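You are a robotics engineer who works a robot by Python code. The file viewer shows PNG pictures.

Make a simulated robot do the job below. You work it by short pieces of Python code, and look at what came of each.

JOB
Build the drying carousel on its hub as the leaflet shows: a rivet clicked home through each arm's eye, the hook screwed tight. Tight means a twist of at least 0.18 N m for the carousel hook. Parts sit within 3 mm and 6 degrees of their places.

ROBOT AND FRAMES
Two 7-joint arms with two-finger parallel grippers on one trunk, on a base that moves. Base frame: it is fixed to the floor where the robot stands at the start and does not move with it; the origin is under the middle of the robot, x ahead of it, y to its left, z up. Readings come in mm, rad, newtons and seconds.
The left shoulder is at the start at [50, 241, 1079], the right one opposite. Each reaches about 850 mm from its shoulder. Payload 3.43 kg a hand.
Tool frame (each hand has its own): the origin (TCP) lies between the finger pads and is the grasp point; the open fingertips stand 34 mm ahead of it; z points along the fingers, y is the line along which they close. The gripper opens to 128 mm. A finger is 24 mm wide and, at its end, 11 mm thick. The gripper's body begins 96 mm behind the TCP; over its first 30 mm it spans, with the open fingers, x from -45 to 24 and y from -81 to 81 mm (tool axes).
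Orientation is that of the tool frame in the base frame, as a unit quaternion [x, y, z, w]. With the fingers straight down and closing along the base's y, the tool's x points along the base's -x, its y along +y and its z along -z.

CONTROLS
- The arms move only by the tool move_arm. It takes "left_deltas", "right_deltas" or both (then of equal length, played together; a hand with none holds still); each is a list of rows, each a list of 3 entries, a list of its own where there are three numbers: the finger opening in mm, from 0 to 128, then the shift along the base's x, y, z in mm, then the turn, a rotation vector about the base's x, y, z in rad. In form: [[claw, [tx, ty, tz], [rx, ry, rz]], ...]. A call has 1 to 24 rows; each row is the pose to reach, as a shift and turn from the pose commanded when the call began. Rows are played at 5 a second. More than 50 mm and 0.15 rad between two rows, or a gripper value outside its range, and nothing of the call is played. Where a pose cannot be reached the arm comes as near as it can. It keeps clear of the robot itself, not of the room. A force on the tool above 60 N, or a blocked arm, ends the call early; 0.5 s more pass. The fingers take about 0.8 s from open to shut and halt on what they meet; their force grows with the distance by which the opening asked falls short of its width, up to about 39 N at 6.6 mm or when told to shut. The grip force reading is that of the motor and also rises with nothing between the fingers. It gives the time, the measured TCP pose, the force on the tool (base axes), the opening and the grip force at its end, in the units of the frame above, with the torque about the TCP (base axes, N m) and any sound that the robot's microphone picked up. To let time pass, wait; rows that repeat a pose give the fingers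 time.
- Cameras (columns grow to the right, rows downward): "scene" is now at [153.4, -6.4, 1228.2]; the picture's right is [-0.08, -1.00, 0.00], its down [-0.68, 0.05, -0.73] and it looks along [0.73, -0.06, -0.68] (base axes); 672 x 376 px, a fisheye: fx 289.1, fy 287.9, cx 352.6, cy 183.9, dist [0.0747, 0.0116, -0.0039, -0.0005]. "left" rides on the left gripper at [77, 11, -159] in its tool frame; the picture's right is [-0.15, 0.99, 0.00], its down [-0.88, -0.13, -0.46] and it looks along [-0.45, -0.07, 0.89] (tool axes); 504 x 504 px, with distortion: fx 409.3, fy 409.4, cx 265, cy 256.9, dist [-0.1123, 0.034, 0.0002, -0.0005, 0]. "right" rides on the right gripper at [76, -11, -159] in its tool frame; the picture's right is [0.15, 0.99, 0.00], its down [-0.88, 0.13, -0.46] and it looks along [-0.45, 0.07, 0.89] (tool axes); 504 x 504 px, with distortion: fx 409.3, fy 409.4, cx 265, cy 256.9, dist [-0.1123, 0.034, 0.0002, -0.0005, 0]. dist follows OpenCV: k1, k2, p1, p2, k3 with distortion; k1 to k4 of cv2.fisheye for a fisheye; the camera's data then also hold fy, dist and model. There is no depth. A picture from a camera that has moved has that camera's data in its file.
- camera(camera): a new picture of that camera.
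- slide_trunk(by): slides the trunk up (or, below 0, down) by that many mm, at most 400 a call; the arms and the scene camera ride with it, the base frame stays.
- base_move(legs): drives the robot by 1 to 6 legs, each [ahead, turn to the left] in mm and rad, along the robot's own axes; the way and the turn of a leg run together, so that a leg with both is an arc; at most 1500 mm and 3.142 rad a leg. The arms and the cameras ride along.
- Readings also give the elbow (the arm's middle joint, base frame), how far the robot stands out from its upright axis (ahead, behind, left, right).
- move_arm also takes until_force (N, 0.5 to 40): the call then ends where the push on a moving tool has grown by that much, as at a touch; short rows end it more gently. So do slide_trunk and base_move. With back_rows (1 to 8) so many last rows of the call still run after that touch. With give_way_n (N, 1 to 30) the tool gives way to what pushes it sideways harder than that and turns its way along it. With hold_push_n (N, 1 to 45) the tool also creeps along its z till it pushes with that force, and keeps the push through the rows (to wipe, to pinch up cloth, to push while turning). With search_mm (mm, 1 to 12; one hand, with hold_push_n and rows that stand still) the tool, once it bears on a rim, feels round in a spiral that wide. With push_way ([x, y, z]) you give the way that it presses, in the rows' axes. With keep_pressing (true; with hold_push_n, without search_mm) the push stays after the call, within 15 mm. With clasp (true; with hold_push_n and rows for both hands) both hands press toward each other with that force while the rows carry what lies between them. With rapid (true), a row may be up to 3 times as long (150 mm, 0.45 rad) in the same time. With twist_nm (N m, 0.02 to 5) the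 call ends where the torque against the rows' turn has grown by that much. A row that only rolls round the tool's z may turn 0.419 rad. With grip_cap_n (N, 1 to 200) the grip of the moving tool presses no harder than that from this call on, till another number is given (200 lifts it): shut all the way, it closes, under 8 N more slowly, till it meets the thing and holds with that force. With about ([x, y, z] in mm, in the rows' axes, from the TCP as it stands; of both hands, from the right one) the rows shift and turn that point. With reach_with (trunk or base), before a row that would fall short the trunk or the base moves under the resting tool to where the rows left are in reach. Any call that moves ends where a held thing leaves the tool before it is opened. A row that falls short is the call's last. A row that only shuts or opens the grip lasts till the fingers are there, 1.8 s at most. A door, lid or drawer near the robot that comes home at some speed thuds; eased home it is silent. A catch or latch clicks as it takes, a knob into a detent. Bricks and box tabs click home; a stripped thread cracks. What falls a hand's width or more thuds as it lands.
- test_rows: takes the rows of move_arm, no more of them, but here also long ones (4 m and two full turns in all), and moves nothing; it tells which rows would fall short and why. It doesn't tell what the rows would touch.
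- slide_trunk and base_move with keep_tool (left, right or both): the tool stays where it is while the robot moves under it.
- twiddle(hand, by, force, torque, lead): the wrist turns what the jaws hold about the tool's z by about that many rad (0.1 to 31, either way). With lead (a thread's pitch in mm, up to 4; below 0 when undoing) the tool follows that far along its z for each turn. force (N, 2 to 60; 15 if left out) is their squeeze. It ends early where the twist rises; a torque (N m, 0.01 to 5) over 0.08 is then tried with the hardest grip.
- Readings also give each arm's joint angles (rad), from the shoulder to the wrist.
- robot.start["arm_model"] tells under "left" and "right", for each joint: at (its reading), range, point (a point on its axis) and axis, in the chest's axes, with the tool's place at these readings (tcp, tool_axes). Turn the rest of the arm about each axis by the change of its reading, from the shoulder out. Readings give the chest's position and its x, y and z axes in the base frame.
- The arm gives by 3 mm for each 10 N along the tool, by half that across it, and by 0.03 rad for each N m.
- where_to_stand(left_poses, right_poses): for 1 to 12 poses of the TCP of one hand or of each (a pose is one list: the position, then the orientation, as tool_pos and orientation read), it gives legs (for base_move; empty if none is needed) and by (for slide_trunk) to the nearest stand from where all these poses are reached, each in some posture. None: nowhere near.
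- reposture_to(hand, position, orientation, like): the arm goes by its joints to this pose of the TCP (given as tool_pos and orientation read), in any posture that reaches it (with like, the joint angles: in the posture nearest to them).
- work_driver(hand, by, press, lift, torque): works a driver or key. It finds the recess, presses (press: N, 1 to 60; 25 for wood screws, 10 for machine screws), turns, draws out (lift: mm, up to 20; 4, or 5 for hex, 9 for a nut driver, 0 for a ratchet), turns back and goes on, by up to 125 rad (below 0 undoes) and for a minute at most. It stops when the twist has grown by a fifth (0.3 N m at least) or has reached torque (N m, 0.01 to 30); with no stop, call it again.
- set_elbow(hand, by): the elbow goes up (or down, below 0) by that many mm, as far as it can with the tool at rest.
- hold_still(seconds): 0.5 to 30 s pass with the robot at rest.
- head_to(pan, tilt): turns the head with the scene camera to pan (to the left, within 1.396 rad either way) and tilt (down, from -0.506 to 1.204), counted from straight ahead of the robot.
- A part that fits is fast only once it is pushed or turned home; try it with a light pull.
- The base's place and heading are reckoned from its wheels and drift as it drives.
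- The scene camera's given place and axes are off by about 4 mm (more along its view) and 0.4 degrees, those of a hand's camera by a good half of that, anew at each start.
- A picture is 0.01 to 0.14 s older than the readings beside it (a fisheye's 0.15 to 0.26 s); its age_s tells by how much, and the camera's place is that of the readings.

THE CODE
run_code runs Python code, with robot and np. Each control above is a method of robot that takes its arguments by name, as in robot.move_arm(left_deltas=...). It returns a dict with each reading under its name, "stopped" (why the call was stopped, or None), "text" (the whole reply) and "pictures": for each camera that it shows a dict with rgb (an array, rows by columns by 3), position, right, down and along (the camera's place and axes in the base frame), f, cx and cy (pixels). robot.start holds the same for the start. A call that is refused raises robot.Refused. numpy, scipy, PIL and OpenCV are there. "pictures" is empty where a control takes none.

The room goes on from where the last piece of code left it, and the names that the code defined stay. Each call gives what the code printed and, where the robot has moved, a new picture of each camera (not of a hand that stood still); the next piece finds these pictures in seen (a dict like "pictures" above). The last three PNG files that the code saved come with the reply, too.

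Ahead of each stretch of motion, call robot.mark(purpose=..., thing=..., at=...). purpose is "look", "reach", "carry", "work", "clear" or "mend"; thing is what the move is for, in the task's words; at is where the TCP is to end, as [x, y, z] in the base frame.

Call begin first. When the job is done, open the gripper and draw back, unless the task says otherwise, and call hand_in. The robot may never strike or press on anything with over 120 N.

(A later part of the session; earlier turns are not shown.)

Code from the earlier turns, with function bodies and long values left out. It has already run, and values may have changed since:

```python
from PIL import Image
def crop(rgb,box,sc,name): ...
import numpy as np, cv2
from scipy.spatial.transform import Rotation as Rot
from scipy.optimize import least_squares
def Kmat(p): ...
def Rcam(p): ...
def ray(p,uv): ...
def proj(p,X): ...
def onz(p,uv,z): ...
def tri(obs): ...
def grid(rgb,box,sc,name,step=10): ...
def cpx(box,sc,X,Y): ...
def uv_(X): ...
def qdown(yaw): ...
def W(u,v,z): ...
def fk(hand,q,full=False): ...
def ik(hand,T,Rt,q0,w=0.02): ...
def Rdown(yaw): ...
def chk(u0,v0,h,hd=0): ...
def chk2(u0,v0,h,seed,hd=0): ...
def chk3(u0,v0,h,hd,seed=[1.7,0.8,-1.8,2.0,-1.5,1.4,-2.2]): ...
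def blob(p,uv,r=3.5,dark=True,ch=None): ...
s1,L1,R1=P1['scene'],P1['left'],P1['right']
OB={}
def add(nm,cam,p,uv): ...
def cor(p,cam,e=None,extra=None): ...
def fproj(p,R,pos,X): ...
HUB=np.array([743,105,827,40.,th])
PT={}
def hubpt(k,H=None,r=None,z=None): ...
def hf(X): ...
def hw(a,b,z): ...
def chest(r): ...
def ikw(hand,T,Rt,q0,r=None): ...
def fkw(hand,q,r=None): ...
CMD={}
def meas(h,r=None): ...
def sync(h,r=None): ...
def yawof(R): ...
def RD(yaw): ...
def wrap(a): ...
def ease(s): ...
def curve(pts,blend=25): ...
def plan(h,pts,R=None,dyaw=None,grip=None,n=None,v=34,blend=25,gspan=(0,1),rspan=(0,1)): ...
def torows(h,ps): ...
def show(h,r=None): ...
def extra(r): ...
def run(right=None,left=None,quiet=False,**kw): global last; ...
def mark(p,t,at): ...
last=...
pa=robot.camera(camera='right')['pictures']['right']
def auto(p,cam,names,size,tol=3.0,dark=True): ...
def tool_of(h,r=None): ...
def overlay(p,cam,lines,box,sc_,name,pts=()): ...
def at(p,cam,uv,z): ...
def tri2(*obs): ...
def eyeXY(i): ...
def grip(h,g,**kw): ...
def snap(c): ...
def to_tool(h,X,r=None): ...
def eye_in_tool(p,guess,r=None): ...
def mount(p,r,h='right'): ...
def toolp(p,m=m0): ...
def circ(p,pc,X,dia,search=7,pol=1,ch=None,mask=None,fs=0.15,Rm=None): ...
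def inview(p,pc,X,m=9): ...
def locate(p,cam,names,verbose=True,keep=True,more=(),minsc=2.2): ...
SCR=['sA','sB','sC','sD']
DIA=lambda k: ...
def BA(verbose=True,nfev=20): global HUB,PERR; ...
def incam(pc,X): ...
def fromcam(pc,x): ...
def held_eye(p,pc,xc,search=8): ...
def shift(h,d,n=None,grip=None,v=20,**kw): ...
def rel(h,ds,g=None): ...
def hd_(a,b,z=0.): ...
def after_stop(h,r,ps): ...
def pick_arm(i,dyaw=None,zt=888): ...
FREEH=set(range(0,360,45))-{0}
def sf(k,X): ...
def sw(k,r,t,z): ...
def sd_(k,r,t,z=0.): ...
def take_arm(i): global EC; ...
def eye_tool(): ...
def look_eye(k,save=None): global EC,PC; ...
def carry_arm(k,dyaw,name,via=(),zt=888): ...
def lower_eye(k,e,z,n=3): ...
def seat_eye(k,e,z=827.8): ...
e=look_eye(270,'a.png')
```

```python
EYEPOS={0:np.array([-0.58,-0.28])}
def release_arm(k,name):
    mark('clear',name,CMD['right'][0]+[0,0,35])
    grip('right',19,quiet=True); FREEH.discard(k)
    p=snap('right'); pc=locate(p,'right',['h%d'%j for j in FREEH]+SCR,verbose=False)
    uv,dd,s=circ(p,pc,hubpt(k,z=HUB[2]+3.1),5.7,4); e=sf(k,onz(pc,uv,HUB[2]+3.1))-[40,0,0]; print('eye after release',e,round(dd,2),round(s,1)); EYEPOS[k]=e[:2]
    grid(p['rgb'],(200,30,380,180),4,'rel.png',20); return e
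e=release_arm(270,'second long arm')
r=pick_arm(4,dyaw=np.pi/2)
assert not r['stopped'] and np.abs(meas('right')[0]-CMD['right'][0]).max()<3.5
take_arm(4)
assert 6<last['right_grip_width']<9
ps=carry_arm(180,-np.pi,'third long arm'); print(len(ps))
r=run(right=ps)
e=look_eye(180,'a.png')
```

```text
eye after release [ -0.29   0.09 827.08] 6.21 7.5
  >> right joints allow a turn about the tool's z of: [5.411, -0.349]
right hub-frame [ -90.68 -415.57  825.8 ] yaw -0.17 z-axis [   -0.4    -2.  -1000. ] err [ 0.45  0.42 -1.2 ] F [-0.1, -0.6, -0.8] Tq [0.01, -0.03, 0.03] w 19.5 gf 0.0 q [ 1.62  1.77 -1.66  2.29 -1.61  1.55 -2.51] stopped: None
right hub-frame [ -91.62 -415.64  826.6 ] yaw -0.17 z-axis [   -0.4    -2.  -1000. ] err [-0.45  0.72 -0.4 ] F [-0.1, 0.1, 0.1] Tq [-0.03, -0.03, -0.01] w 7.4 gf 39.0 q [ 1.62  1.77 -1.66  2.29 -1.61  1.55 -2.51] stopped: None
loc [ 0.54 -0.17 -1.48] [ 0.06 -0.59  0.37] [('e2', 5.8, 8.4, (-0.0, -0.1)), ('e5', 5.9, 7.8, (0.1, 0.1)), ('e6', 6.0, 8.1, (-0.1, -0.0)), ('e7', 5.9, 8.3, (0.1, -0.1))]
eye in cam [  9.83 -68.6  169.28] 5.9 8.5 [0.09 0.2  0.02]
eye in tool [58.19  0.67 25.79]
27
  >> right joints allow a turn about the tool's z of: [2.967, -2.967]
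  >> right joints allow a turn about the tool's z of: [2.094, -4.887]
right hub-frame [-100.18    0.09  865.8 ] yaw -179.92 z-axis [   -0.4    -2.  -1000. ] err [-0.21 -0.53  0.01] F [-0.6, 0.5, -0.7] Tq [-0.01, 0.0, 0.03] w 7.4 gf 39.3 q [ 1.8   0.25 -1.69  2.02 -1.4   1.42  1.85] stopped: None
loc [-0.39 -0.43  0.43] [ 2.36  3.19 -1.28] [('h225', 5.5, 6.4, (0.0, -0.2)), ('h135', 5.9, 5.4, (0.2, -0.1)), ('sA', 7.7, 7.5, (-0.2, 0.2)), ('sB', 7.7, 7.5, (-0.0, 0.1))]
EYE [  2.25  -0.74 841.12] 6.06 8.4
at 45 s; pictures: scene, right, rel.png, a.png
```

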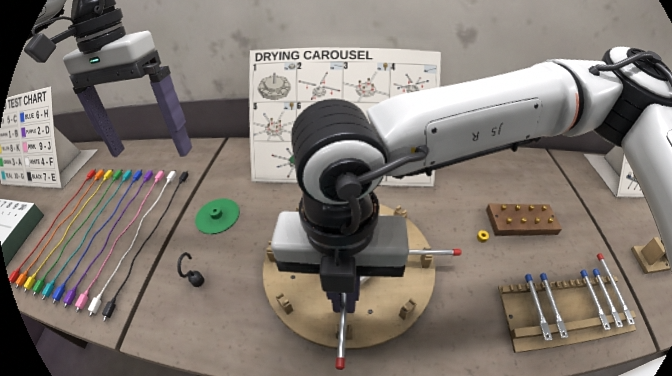

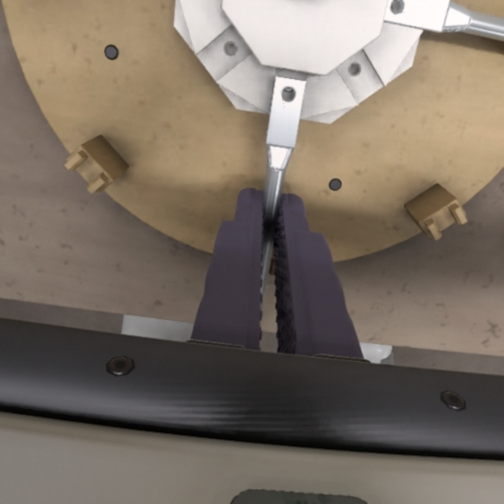

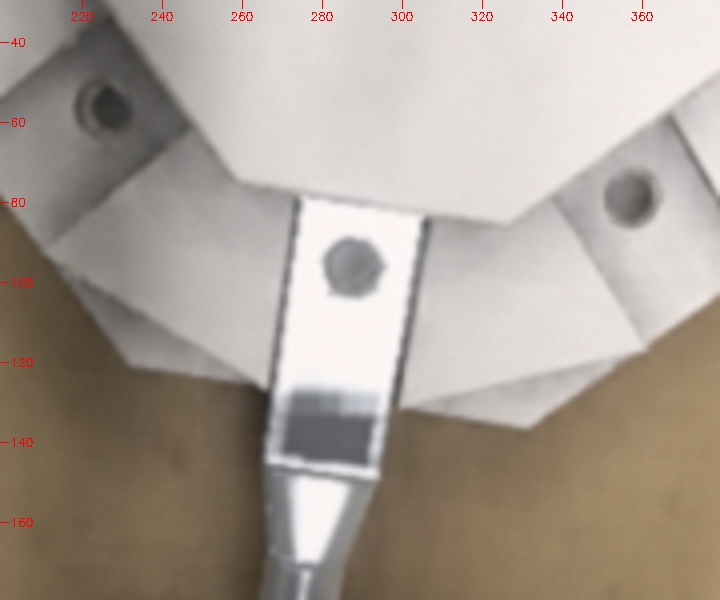

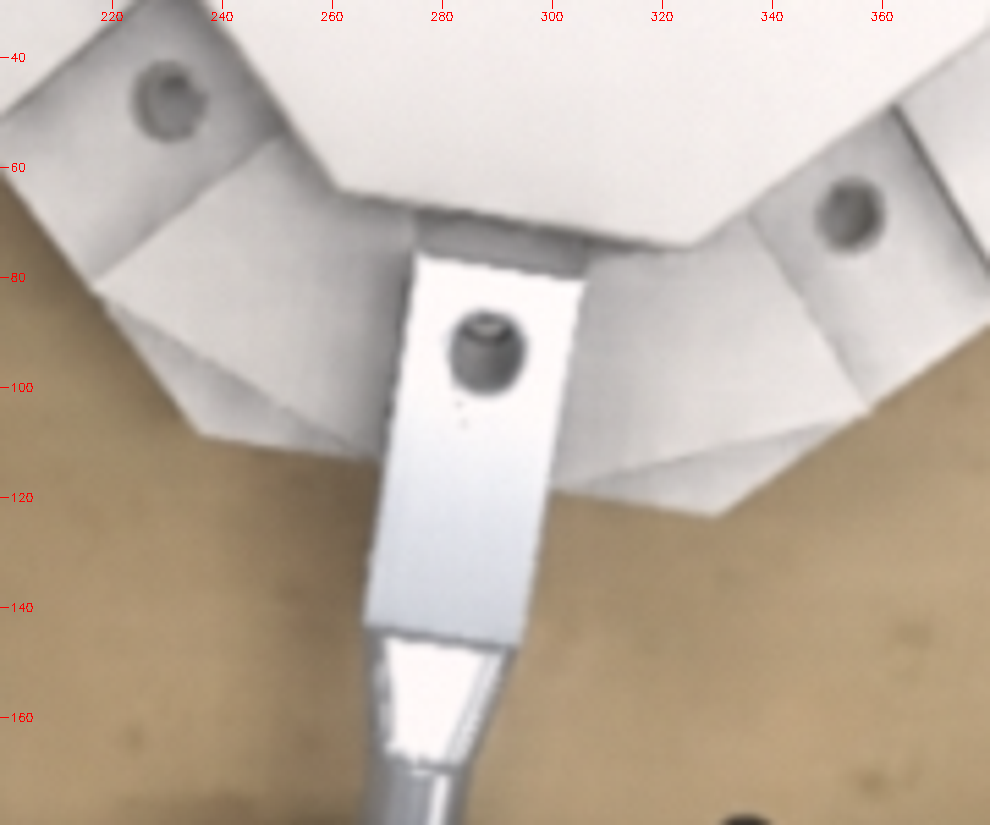

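```python
r=lower_eye(180,e,831.8); e=look_eye(180)
if np.abs(e[:2]).max()<1.6:
    r=seat_eye(180,e,827.6); e=look_eye(180,'a.png')
```

```text
>> right joints allow a turn about the tool's z of: [1.92, -4.712]
right hub-frame [-97.98   0.79 858.  ] yaw -179.92 z-axis [   -0.4    -2.  -1000. ] err [0.29 0.81 1.53] F [-0.7, 0.5, -0.6] Tq [0.01, 0.0, 0.01] w 7.4 gf 39.1 q [ 1.78  0.25 -1.71  2.01 -1.42  1.41  1.85] stopped: None
loc [ 0.21 -1.68  0.98] [3.9  5.11 0.2 ] [('h225', 5.3, 6.7, (0.1, -0.4)), ('h135', 5.5, 6.0, (0.3, -0.1)), ('sA', 7.6, 7.6, (-0.6, 0.3)), ('sB', 7.7, 7.6, (-0.0, 0.3))]
EYE [  0.13  -1.12 831.89] 5.98 8.8
  >> right joints allow a turn about the tool's z of: [1.92, -4.712]
  >> stopped in row 4 (right hand): the force on the tool changed by as much as was asked; the commanded pose now lies on the row's line, as far along as the tool got
right hub-frame [-98.    -1.49 853.3 ] yaw -179.92 z-axis [   -0.4    -2.  -1000. ] err [-0.29 -0.2   1.12] F [-0.4, 0.1, 2.3] Tq [0.03, 0.0, -0.01] w 7.4 gf 39.5 q [ 1.78  0.26 -1.72  2.02 -1.43  1.4   1.85] stopped: stopped in row 4 (right hand): the force on the tool changed by as much as was asked; the commanded pose now lies on the row's line, as far along as the tool got
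loc [1.49 1.27 0.15] [-1.89  7.37  0.81] [('h225', 5.6, 6.5, (-0.3, 0.2)), ('h135', 5.5, 5.7, (-0.1, -1.5)), ('sA', 7.6, 7.4, (0.2, 0.2)), ('sB', 7.6, 7.5, (0.1, 0.2))]
EYE [  0.34   0.3  827.03] 6.06 8.7
at 47 s; pictures: scene, right, a.png
```

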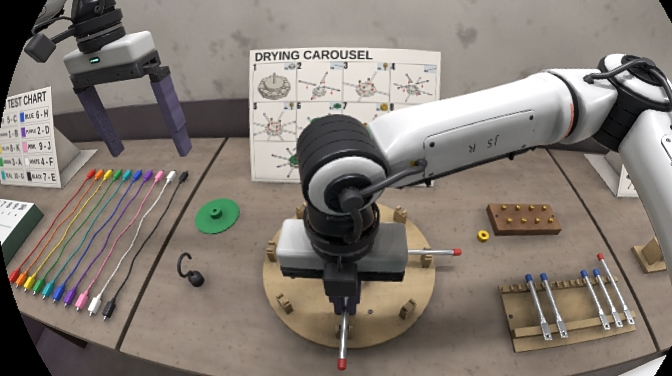

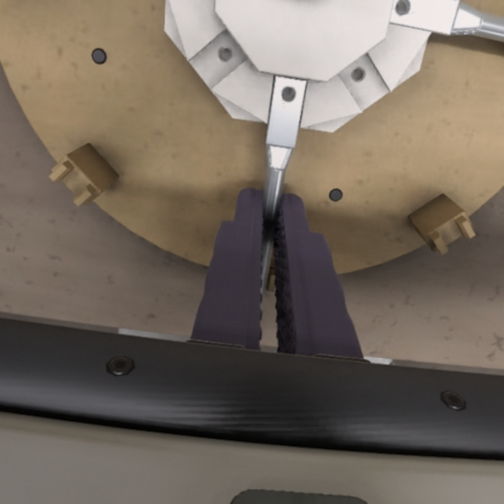

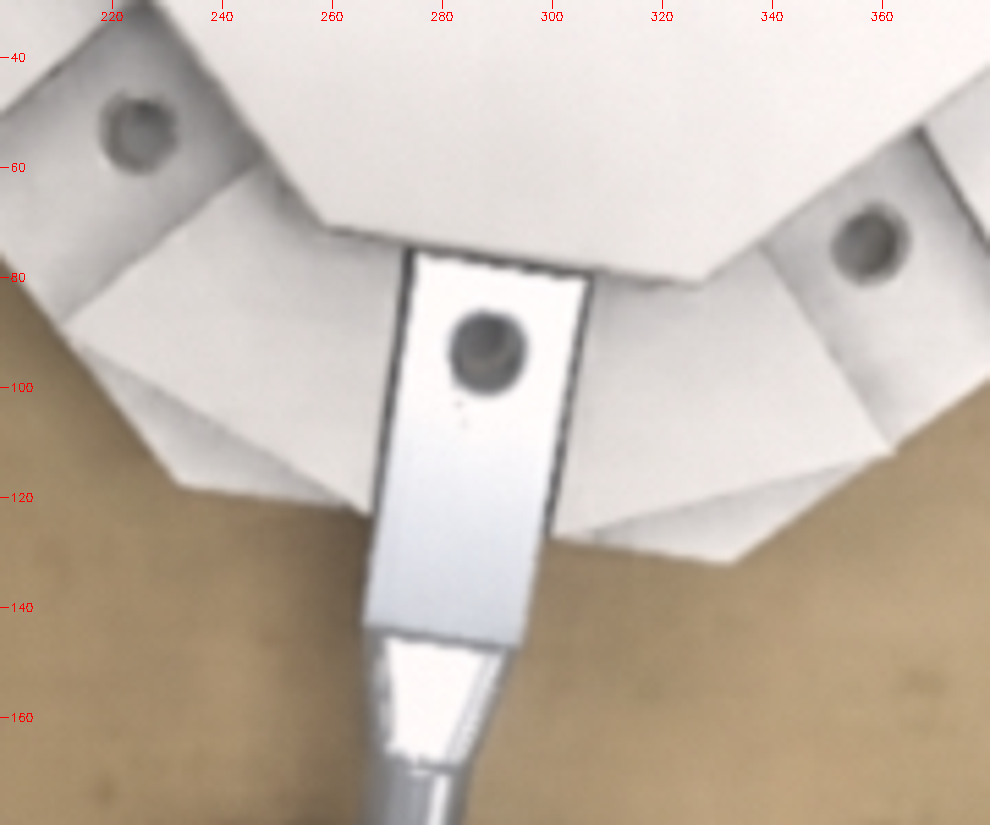

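```python
e=release_arm(180,'third long arm')
T0,R0_,_=CMD['right']
Tg=sw(90,98,0,866); d=Tg-T0
rows=[[19,[0,0,35],[0,0,0]],[19,[float(d[0]),float(d[1]),35],[0,0,-np.pi/2]],[19,[float(d[0]),float(d[1]),0],[0,0,-np.pi/2]]]
t=robot.test_rows(right_deltas=rows); print(t['text'])
```

```text
eye after release [  0.4    0.42 827.08] 6.1 8.4
every row is in reach
at 48 s; pictures: scene, right, rel.png
```

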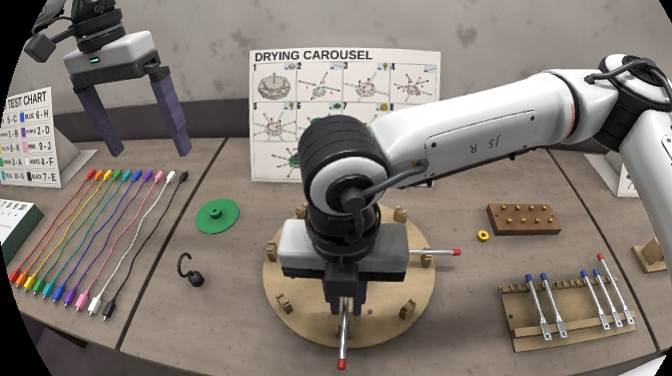

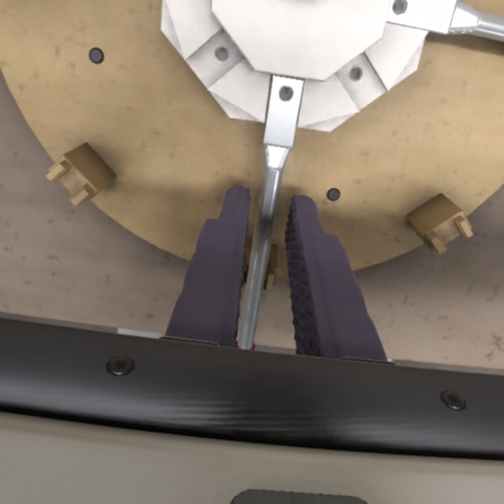

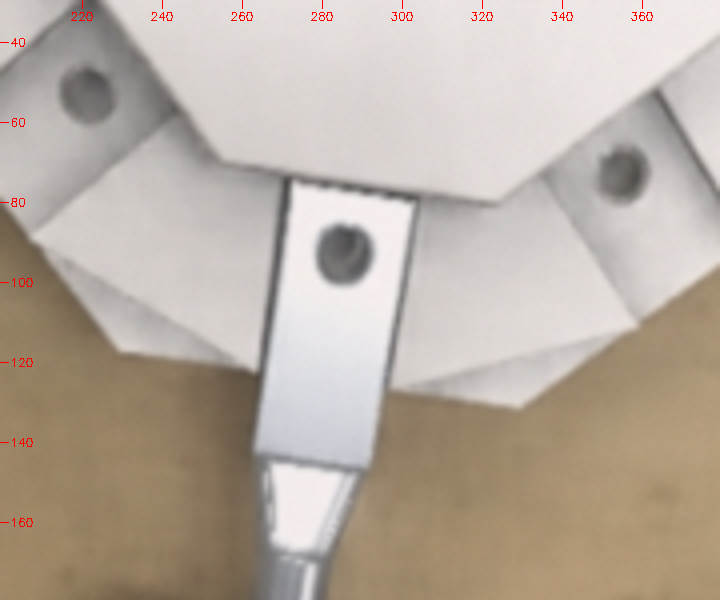

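```python
def stud_clear(ps,x0=66,x1=-95):
    m=1e9
    for g,T,R in ps:
        for x in np.linspace(x1,x0,20):
            X=hf(T+R.apply([x,0,34])); 
            if X[2]<892: m=min(m,np.hypot(X[0],X[1]))
    return m
r=pick_arm(7,dyaw=np.pi)
assert not r['stopped'] and np.abs(meas('right')[0]-CMD['right'][0]).max()<3.5
take_arm(7)
assert 6<last['right_grip_width']<9
ps=carry_arm(90,-1.5*np.pi,'fourth long arm',via=[hw(-120,-60,895),hw(-85,75,895)],zt=892); print(len(ps),stud_clear(ps))
assert stud_clear(ps)>25
r=run(right=ps)
e=look_eye(90,'a.png')
```

```text
>> right joints allow a turn about the tool's z of: [3.491, -2.443]
  >> right joints allow a turn about the tool's z of: [5.76, 0.0]
right hub-frame [ -90.99 -512.29  825.9 ] yaw -0.17 z-axis [    0.     0. -1000.] err [-0.25 -0.14 -1.1 ] F [0.3, -0.1, 0.1] Tq [0.01, -0.01, 0.01] w 19.6 gf 0.2 q [ 1.68  1.9  -1.69  2.06 -1.61  1.57 -2.87] stopped: None
right hub-frame [ -90.99 -512.29  825.7 ] yaw -0.17 z-axis [    0.     0. -1000.] err [-0.25 -0.14 -1.3 ] F [0.7, 0.2, -0.2] Tq [0.0, 0.01, -0.04] w 7.2 gf 39.7 q [ 1.67  1.9  -1.69  2.06 -1.61  1.57 -2.87] stopped: None
loc [0.81 0.07 0.08] [ 0.13 -0.91 -0.87] [('e5', 5.7, 8.3, (-0.0, 0.1)), ('e6', 5.7, 8.1, (0.0, -0.0))]
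eye in cam [  9.9  -68.95 168.84] 5.76 8.8 [0.07 0.4  0.03]
eye in tool [58.71  0.66 25.56]
39 33.71420958064228
  >> right joints allow a turn about the tool's z of: [2.094, -3.84]
  >> right joints allow a turn about the tool's z of: [0.0, -5.934]
right hub-frame [  1.29 101.48 865.3 ] yaw 90.13 z-axis [    4.4    -6.6 -1000. ] err [ 0.88  0.47 -0.26] F [-0.3, 0.3, 0.0] Tq [0.03, -0.02, 0.01] w 7.2 gf 39.1 q [ 1.92 -0.09 -1.92  1.35 -1.14  1.3   3.01] stopped: None
loc [0.16 2.05 1.06] [ 0.23  1.32 -2.59] [('h135', 6.1, 3.1, (5.5, 3.2)), ('h45', 6.0, 6.4, (-1.5, -0.6)), ('sB', 7.7, 6.1, (-0.2, -0.4)), ('sC', 7.7, 7.7, (0.2, 0.2))]
EYE [  2.34  -0.99 840.77] 6.1 8.2
at 64 s; pictures: scene, right, a.png
```

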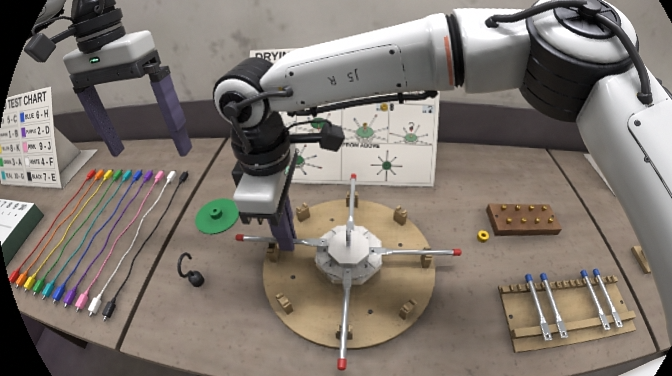

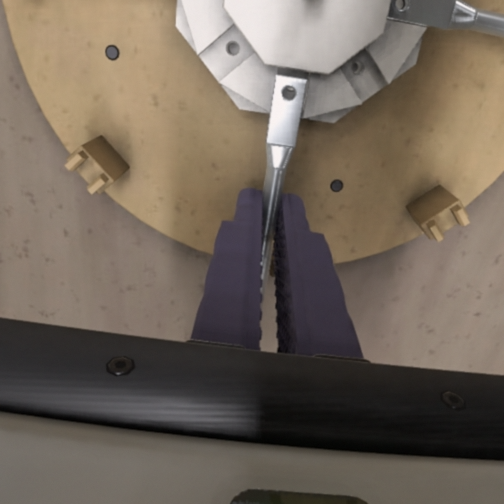

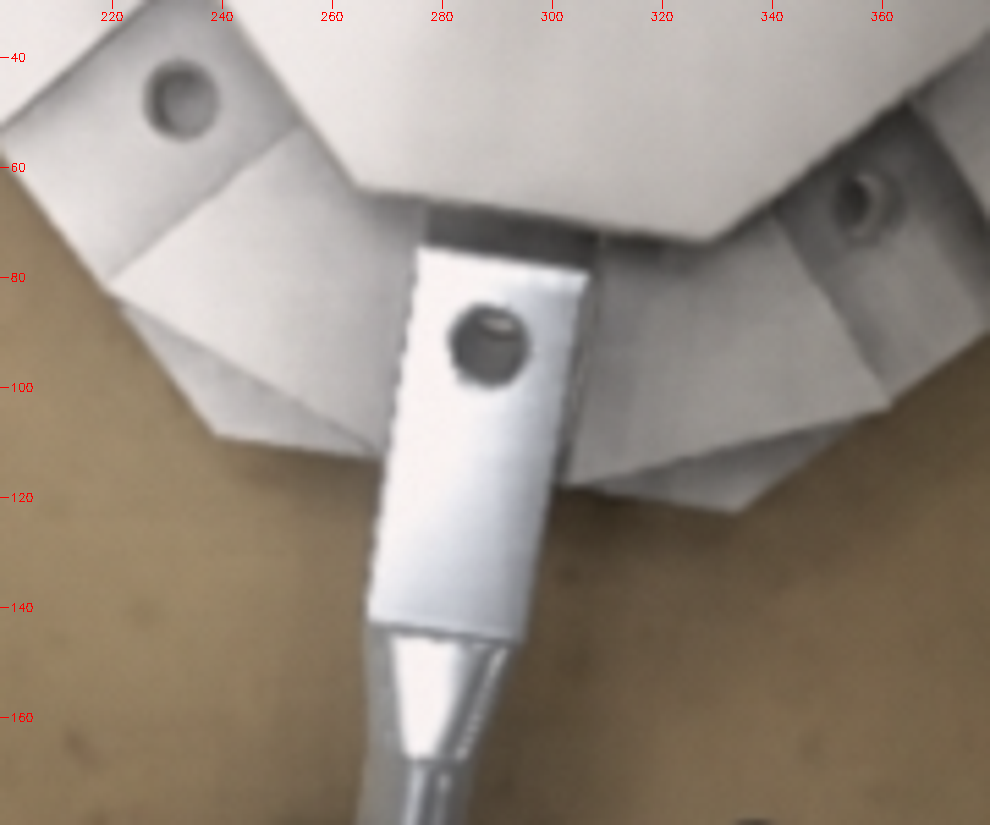

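```python
def locate(p,cam,names,verbose=True,keep=True,more=(),minsc=3.4):
    pc=cor(p,cam); obs=[]
    for k in names:
        if not inview(p,pc,PT[k]): continue
        uv,d,s=circ(p,pc,PT[k],DIA(k),8)
        if s>minsc: obs.append((k,uv,d,s))
    obs+=[(k,np.array(uv),0,9) for k,uv in more]
    R=Rcam(pc); drop=[]
    while True:
        X=np.array([PT[o[0]] for o in obs]); UV=np.array([o[1] for o in obs]); sg=np.array([0.4 if o[0][0]=='h' else 0.2 for o in obs])[:,None]
        def f(x): return np.r_[((fproj(p,Rot.from_rotvec(x[3:]).as_matrix()@R,pc['position']+x[:3],X)-UV)/sg).ravel(),x[:3]/1.1,x[3:]/0.003]
        x=least_squares(f,np.zeros(6),x_scale=[1,1,1,.003,.003,.003],loss='soft_l1',f_scale=2).x; res=f(x)[:-6].reshape(-1,2)*sg
        n=np.linalg.norm(res,axis=1)
        if n.max()>1.1 and len(obs)>2: drop.append(obs.pop(int(n.argmax()))[0])
        else: break
    if verbose: print('loc',x[:3],x[3:]*1e3,[(o[0],round(o[2],1),round(o[3],1),tuple(np.round(e,1))) for o,e in zip(obs,res)],'dropped',drop)
    if keep:
        for k in OB: OB[k]=[o for o in OB[k] if o[1] is not p]
        for o,e in zip(obs,res):
            if np.linalg.norm(e)<1.0: add(o[0],cam,p,o[1])
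    return cor(p,cam,extra=x)
e=look_eye(90)
r=lower_eye(90,e,831.8); e=look_eye(90)
if np.abs(e[:2]).max()<1.6:
    r=seat_eye(90,e,827.6); e=look_eye(90,'a.png')
```

```text
loc [0.69 0.78 0.32] [ 5.03  2.43 -0.06] [('h45', 5.9, 6.5, (-0.7, -0.2)), ('sB', 7.7, 6.2, (0.1, 0.1)), ('sC', 7.7, 7.8, (0.1, -0.0))] dropped []
EYE [  2.07  -1.41 840.12] 6.1 8.4
  >> right joints allow a turn about the tool's z of: [0.0, -5.934]
right hub-frame [ -0.47  99.45 856.6 ] yaw 90.13 z-axis [    4.4    -6.6 -1000. ] err [ 0.57  0.65 -0.64] F [-0.6, 0.1, -1.7] Tq [-0.02, 0.0, 0.0] w 7.2 gf 38.7 q [ 1.92 -0.1  -1.95  1.37 -1.13  1.26  3.02] stopped: None
loc [ 0.29  0.16 -0.7 ] [3.17 3.97 1.31] [('h45', 6.0, 6.6, (-0.8, -0.2)), ('sB', 7.6, 6.1, (0.0, 0.0)), ('sC', 7.7, 7.8, (0.1, 0.0))] dropped ['h135']
EYE [  0.33   0.98 831.52] 6.11 8.4
  >> right joints allow a turn about the tool's z of: [0.0, -5.934]
right hub-frame [  0.18  98.42 854.1 ] yaw 90.13 z-axis [    2.8    -7.8 -1000. ] err [-0.01  0.13  0.78] F [0.0, 0.4, 2.0] Tq [-0.13, 0.05, -0.03] w 7.2 gf 38.8 q [ 1.92 -0.1  -1.96  1.37 -1.13  1.26  3.01] stopped: None
loc [ 1.23 -0.29 -1.01] [ 4.73  2.48 -0.36] [('h45', 5.8, 6.4, (-0.8, -0.6)), ('sB', 7.7, 6.1, (-0.0, 0.1)), ('sC', 7.7, 7.8, (0.2, 0.0))] dropped ['h135']
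EYE [ -0.74  -0.78 829.63] 6.16 8.4
at 66 s; pictures: scene, right, a.png
```

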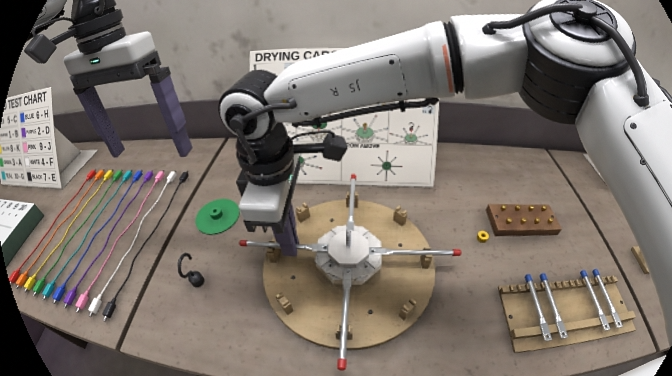

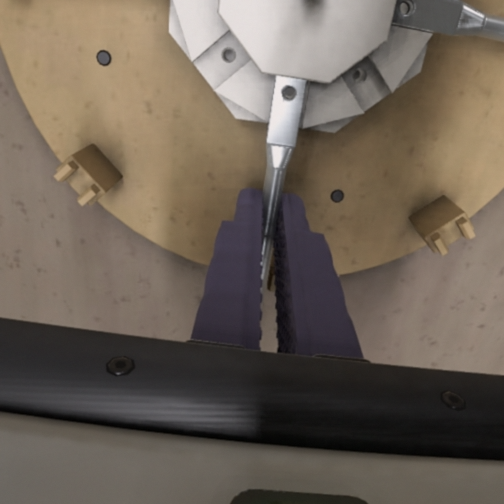

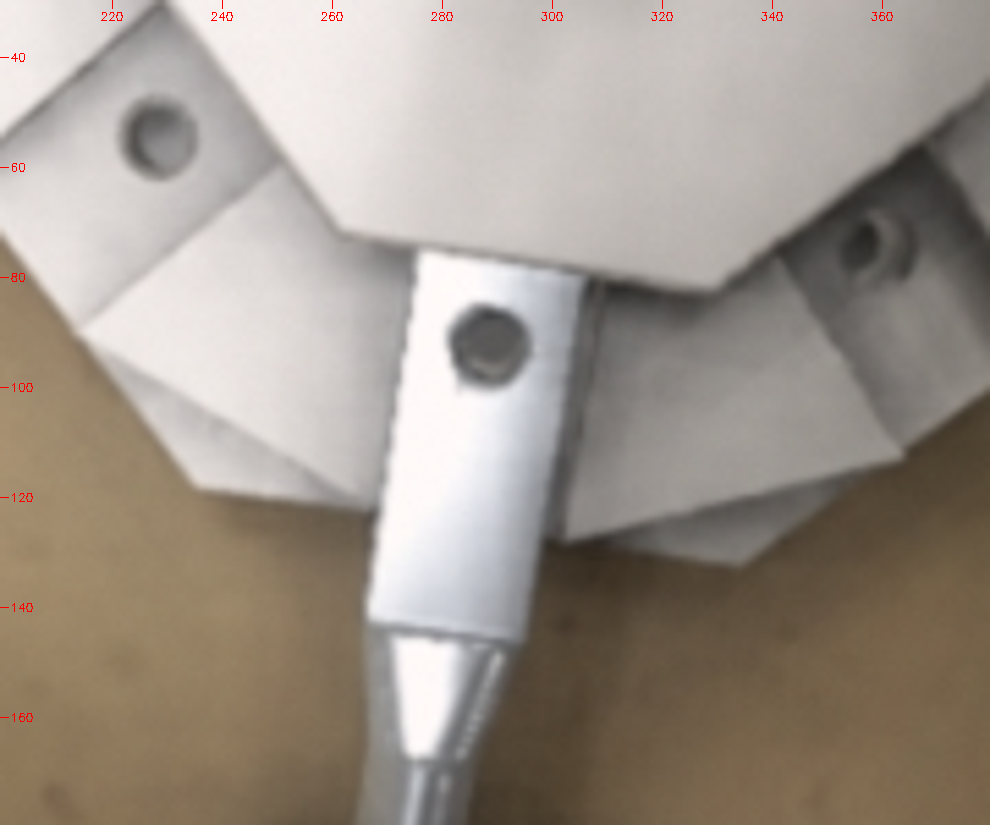

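```python
ps=rel('right',[sd_(90,0.4,0.7,0.3),sd_(90,0.4,0.7,0.0),sd_(90,0.4,0.7,-0.6)])
r=run(right=ps); e=look_eye(90,'a.png')
```

```text
>> right joints allow a turn about the tool's z of: [0.0, -5.934]
right hub-frame [ -0.32  98.32 852.6 ] yaw 90.13 z-axis [    1.7    -6.1 -1000. ] err [-0.02 -0.41 -0.12] F [-1.5, 0.2, -0.8] Tq [-0.03, -0.06, -0.01] w 7.2 gf 38.8 q [ 1.92 -0.1  -1.96  1.38 -1.14  1.25  3.02] stopped: None
loc [ 0.7  -0.06  0.52] [3.38 2.7  0.  ] [('h45', 5.9, 6.1, (-0.7, -0.2)), ('sB', 7.7, 5.7, (0.1, 0.1)), ('sC', 7.6, 7.6, (0.1, -0.0))] dropped []
EYE [ -0.4    0.58 827.84] 6.17 7.9
at 67 s; pictures: scene, a.png
```

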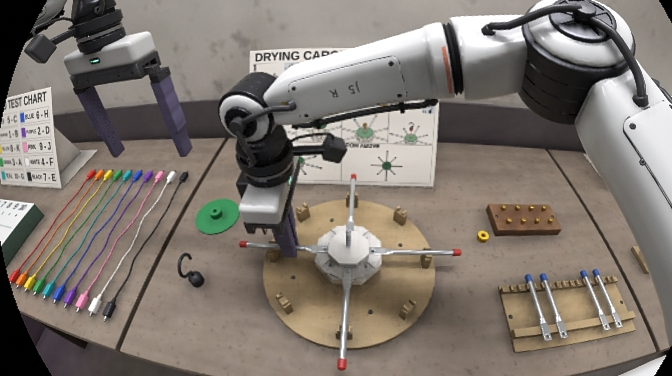

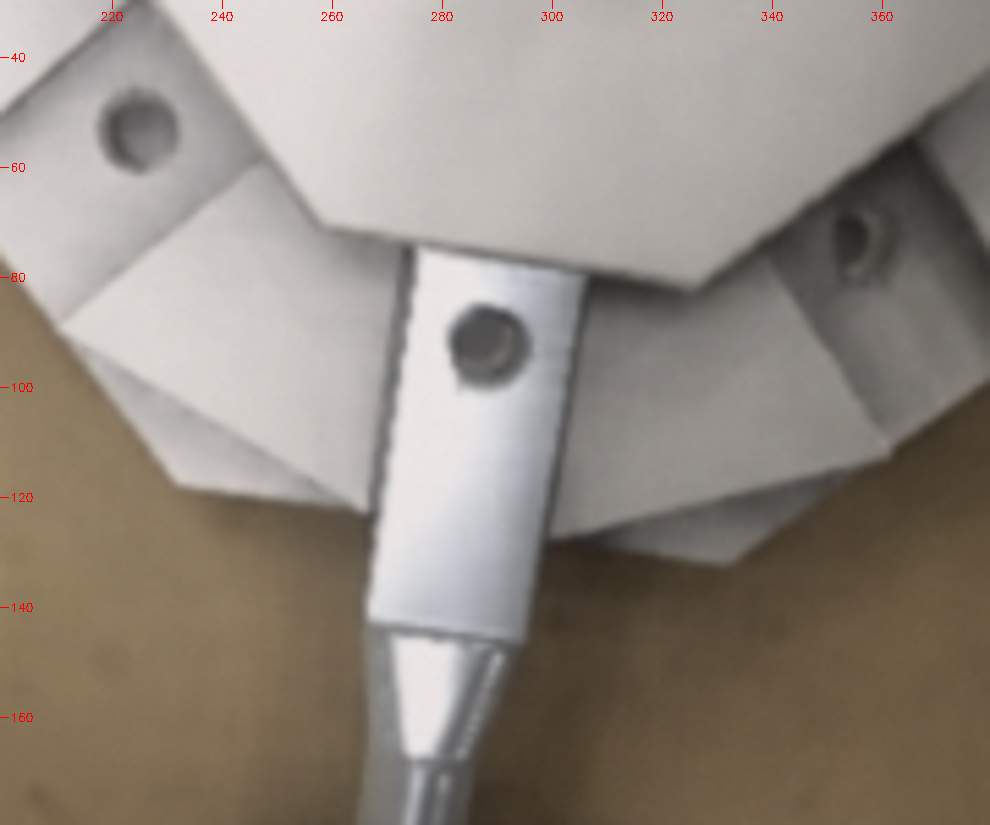

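```python
e=release_arm(90,'fourth long arm')
Rr=RD(HUB[4]+np.pi); X=PT['r0'].copy()
Tg=X-Rr.apply([6,0,34])+[0,0,22]; T0=CMD['right'][0]
mark('reach','first rivet',Tg-[0,0,26])
ps=plan('right',[np.r_[T0[:2],895],hw(75,70,895),hw(95,-60,895),np.r_[Tg[:2],885],Tg+[0,0,5]],R=Rr,dyaw=np.pi/2,grip=19,blend=35,rspan=(0.1,1))
ps+=[(19,Tg,Rr)]
print(len(ps),stud_clear(ps,25,-25)); assert stud_clear(ps,25,-25)>35
r=run(right=ps)
p=snap('right'); PR1=p
grid(p['rgb'],(180,60,504,330),3.4,'a.png',20)
```

```text
eye after release [ -0.51   0.34 827.08] 6.13 8.6
16 70.35234400865141
  >> right joints allow a turn about the tool's z of: [2.269, -3.665]
right hub-frame [  82.17 -319.18  864.6 ] yaw -179.81 z-axis [   -0.4    -2.  -1000. ] err [-0.44  0.25  0.74] F [0.1, -0.2, 0.0] Tq [0.0, -0.02, 0.01] w 19.2 gf 0.0 q [ 1.94  1.06 -1.98  1.74 -1.42  1.45  0.74] stopped: None
at 71 s; pictures: scene, right, rel.png, a.png
```

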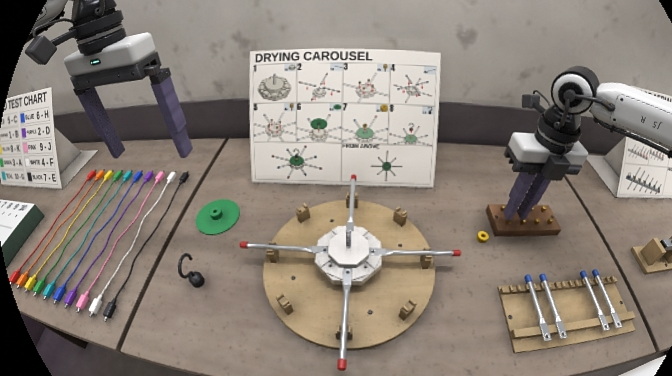

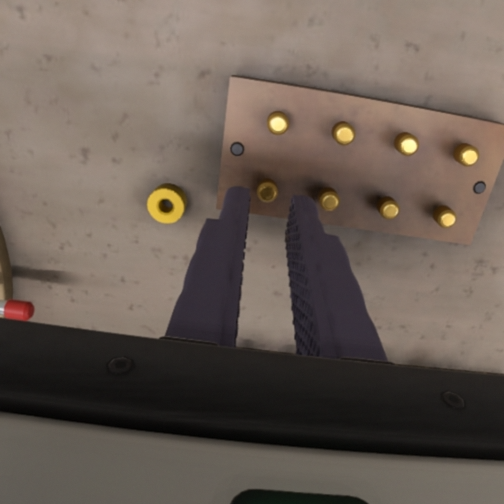

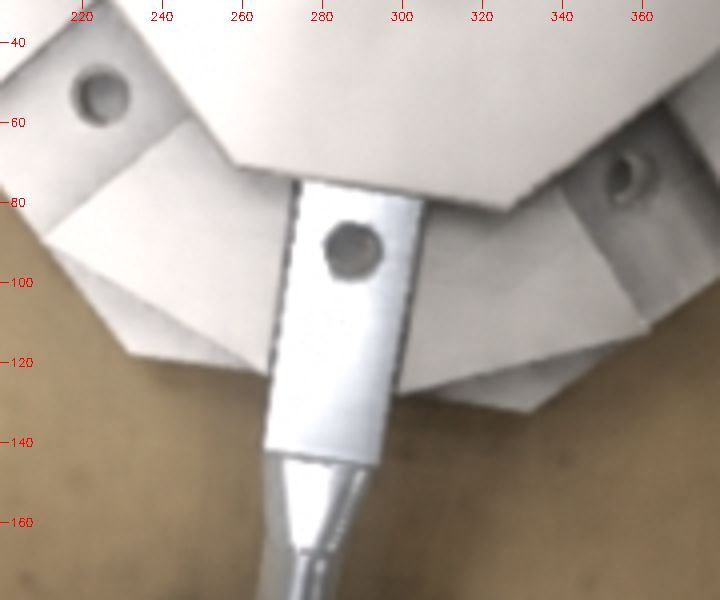

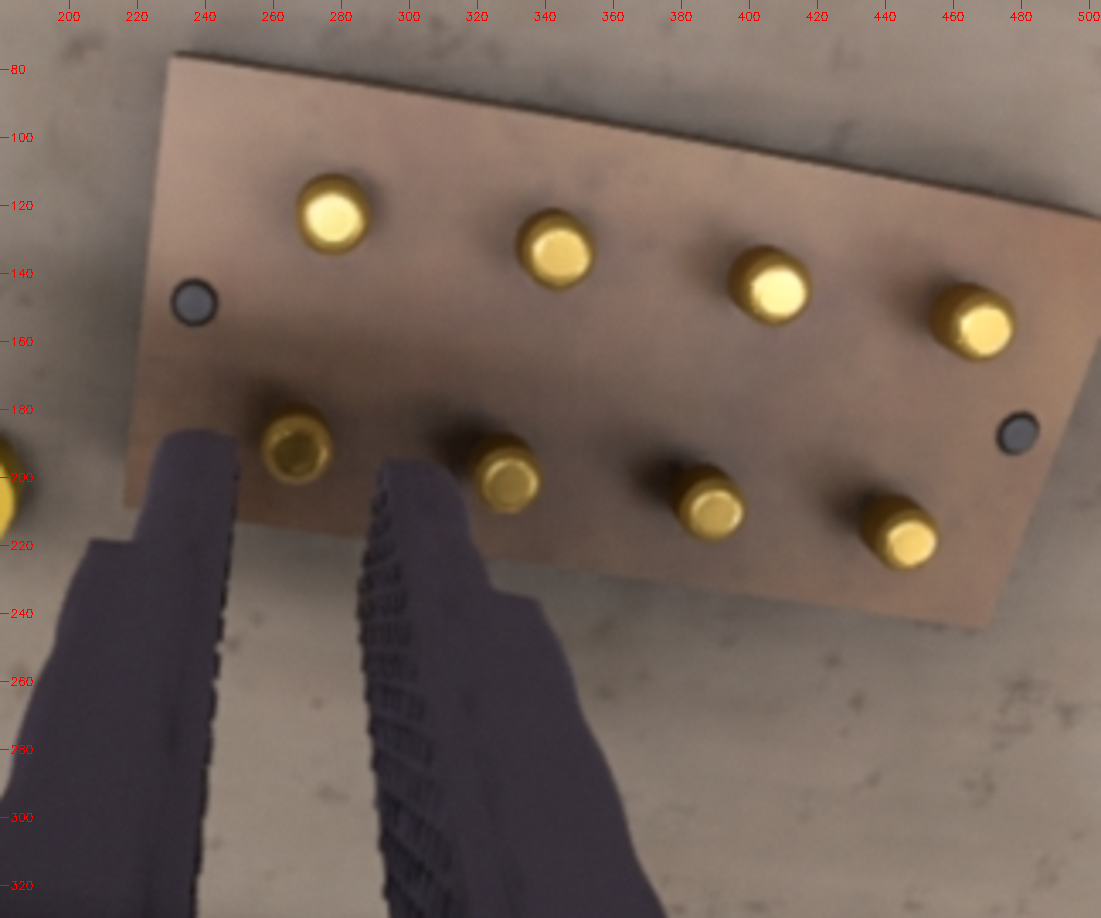

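```python
tops={'r4':(333,216),'r5':(560,252),'r6':(777,290),'r7':(984,327),'r0':(296,452),'r1':(510,483),'r2':(714,512),'r3':(909,542)}
pc=cor(PR1,'right')
for k,xy in tops.items():
    X=onz(pc,cpx((180,60),3.4,*xy),807.8); uv,d,s=circ(PR1,pc,X,7.3,2,pol=(-1 if k!='r0' else 1)); 
    print(k,hf(onz(pc,uv,807.8)),round(d,2),round(s,1),uv-cpx((180,60),3.4,*xy))
    OB[k]=[o for o in OB.get(k,[]) if o[1] is not PR1]; add(k,'right',PR1,uv)
for k,xy in {'r1':(319,151),'r2':(400,152),'r3':(481,150),'r6':(366,75),'r7':(443,74)}.items(): add(k,'scene',s1,cpx((470,195),6,*xy))
for k,xy in {'bs1':(194,302),'bs2':(1017,433)}.items():
    X=onz(pc,cpx((180,60),3.4,*xy),800); uv,d,s=circ(PR1,pc,X,7.7,2); add(k,'right',PR1,uv); print(k,hf(onz(pc,uv,800)),d,s)
add('bs2','scene',s1,blob(s1,cpx((470,195),6,491,128),2.0))
X=onz(pc,(166,205.5),790.3); uv,d,s=circ(PR1,pc,X,7,3); print('wash',uv,d,s); add('wash','right',PR1,uv)
BA(False)
for k in sorted(tops)+['bs1','bs2','wash']: print(k,hf(PT[k]))
grid(PR1['rgb'],(400,130,500,240),10,'a.png',10)
grid(seen['scene']['rgb'],(470,195,570,250),11,'b.png',10)
```

```text
r4 [ 123.86 -318.67  807.8 ] 7.35 7.8 [0.02 0.53]
r5 [ 123.69 -353.55  807.8 ] 8.1 7.1 [0.17 1.05]
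r6 [ 123.82 -388.33  807.8 ] 7.86 7.9 [0.54 0.69]
r7 [ 123.76 -423.17  807.8 ] 7.94 7.4 [0.47 1.07]
r0 [  86.35 -318.86  807.8 ] 7.15 4.1 [0.17 0.99]
r1 [  86.99 -353.76  807.8 ] 8.4 4.7 [ 0.19 -0.07]
r2 [  87.06 -388.61  807.8 ] 8.4 6.2 [0.65 0.43]
r3 [  87.19 -423.33  807.8 ] 7.98 7.2 [0.7  0.36]
bs1 [ 106.44 -299.55  800.  ] 7.888062711550172 5.638940850470043
bs2 [ 106.81 -439.46  800.  ] 7.846513439723 6.002649931203476
wash [165.36 205.49] 8.049999999999999 6.8424005193690745
scene [-2.11  2.25 -3.85] [ 0.1  -0.07 -0.18] sd [1.24 1.78 1.5 ] [0.15 0.13 0.12]
left [-1.12  1.82 -0.94] [-0.2  -0.04 -0.26] sd [1.12 1.38 1.47] [0.13 0.12 0.12]
right [-0.98  1.    3.3 ] [-0.41 -0.05 -0.03] sd [0.29 0.79 1.45] [0.08 0.07 0.08]
hub [745.84 103.73 824.46  39.94] -22.545905627135834 sd [0.19 0.2  1.64 0.06] eye z 802.090975588766
r0 [  86.97 -318.42  811.55]
r1 [  87.35 -352.85  810.79]
r2 [  87.34 -387.33  810.43]
r3 [  87.7  -421.28  811.17]
r4 [ 123.77 -318.31  811.11]
r5 [ 123.71 -352.48  811.58]
r6 [ 123.66 -387.05  810.47]
r7 [ 123.79 -420.85  811.58]
bs1 [ 105.98 -299.39  800.94]
bs2 [ 106.46 -438.62  801.2 ]
wash [  64.13 -260.85  791.33]
at 71 s; pictures: a.png, b.png
```

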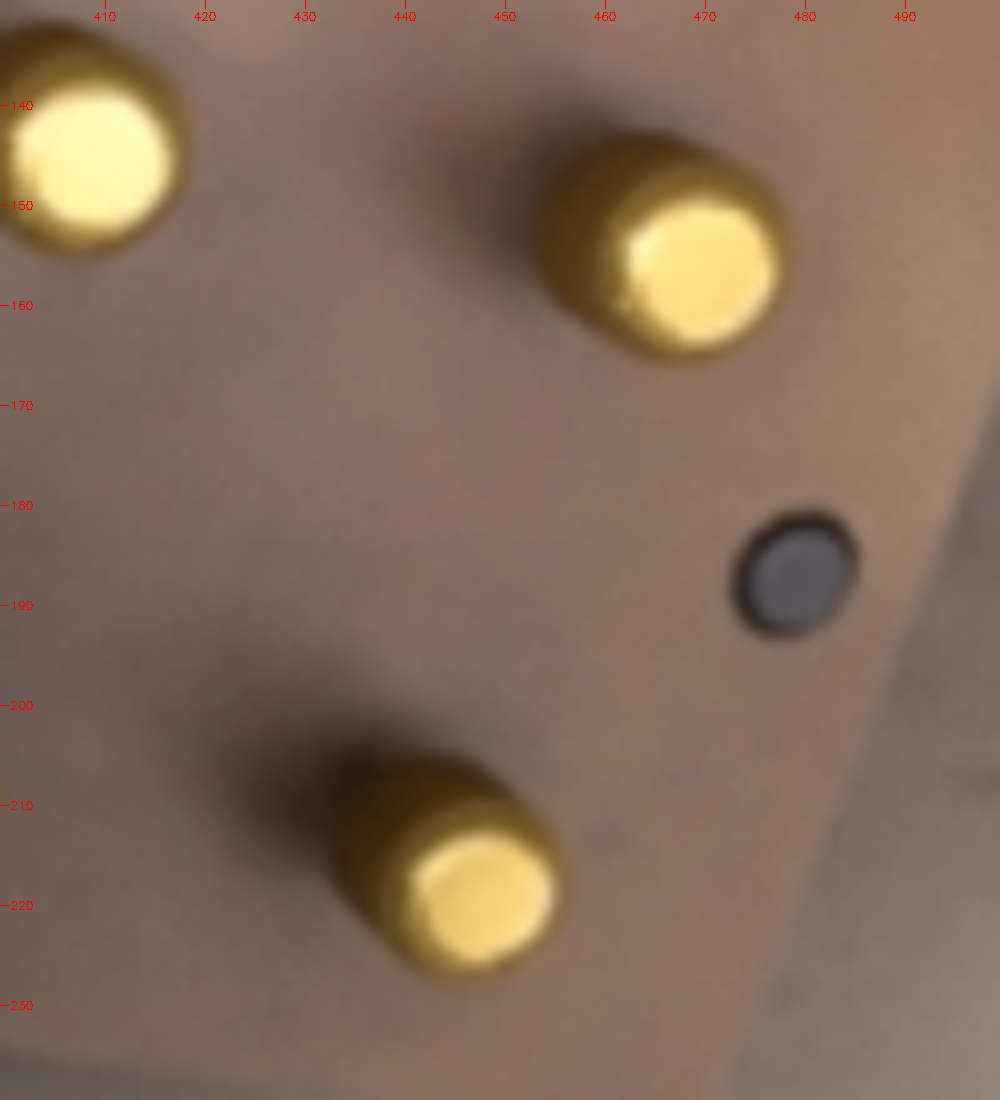

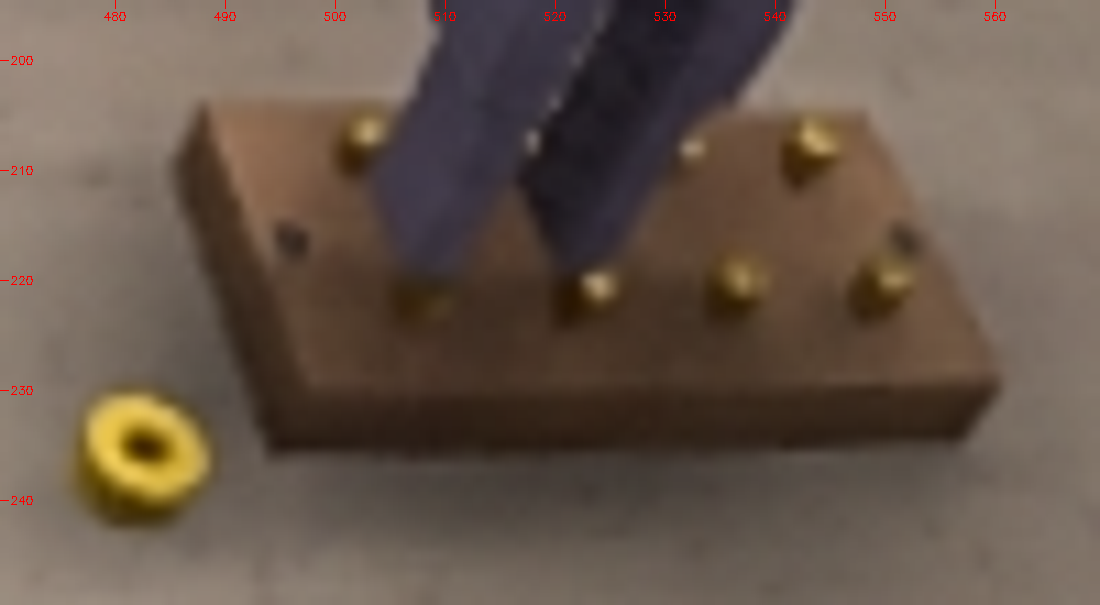

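```python
def two(rgbs,boxes,sc_,name):
    ims=[Image.fromarray((255*(np.asarray(r_)/255.)**0.7).astype('uint8')).crop(b).resize(((b[2]-b[0])*sc_,(b[3]-b[1])*sc_),Image.BICUBIC) for r_,b in zip(rgbs,boxes)]
    W_=sum(i.width for i in ims); o=Image.new('RGB',(W_,max(i.height for i in ims))); x=0
    for i in ims: o.paste(i,(x,0)); x+=i.width
    o.save(name)
two([pa['rgb'],PR1['rgb']],[(105,160,155,230),(215,175,265,245)],11,'a.png')
two([pa['rgb'],PR1['rgb']],[(380,195,430,265),(280,185,330,255)],11,'b.png')
```

```text
at 71 s; pictures: a.png, b.png
```

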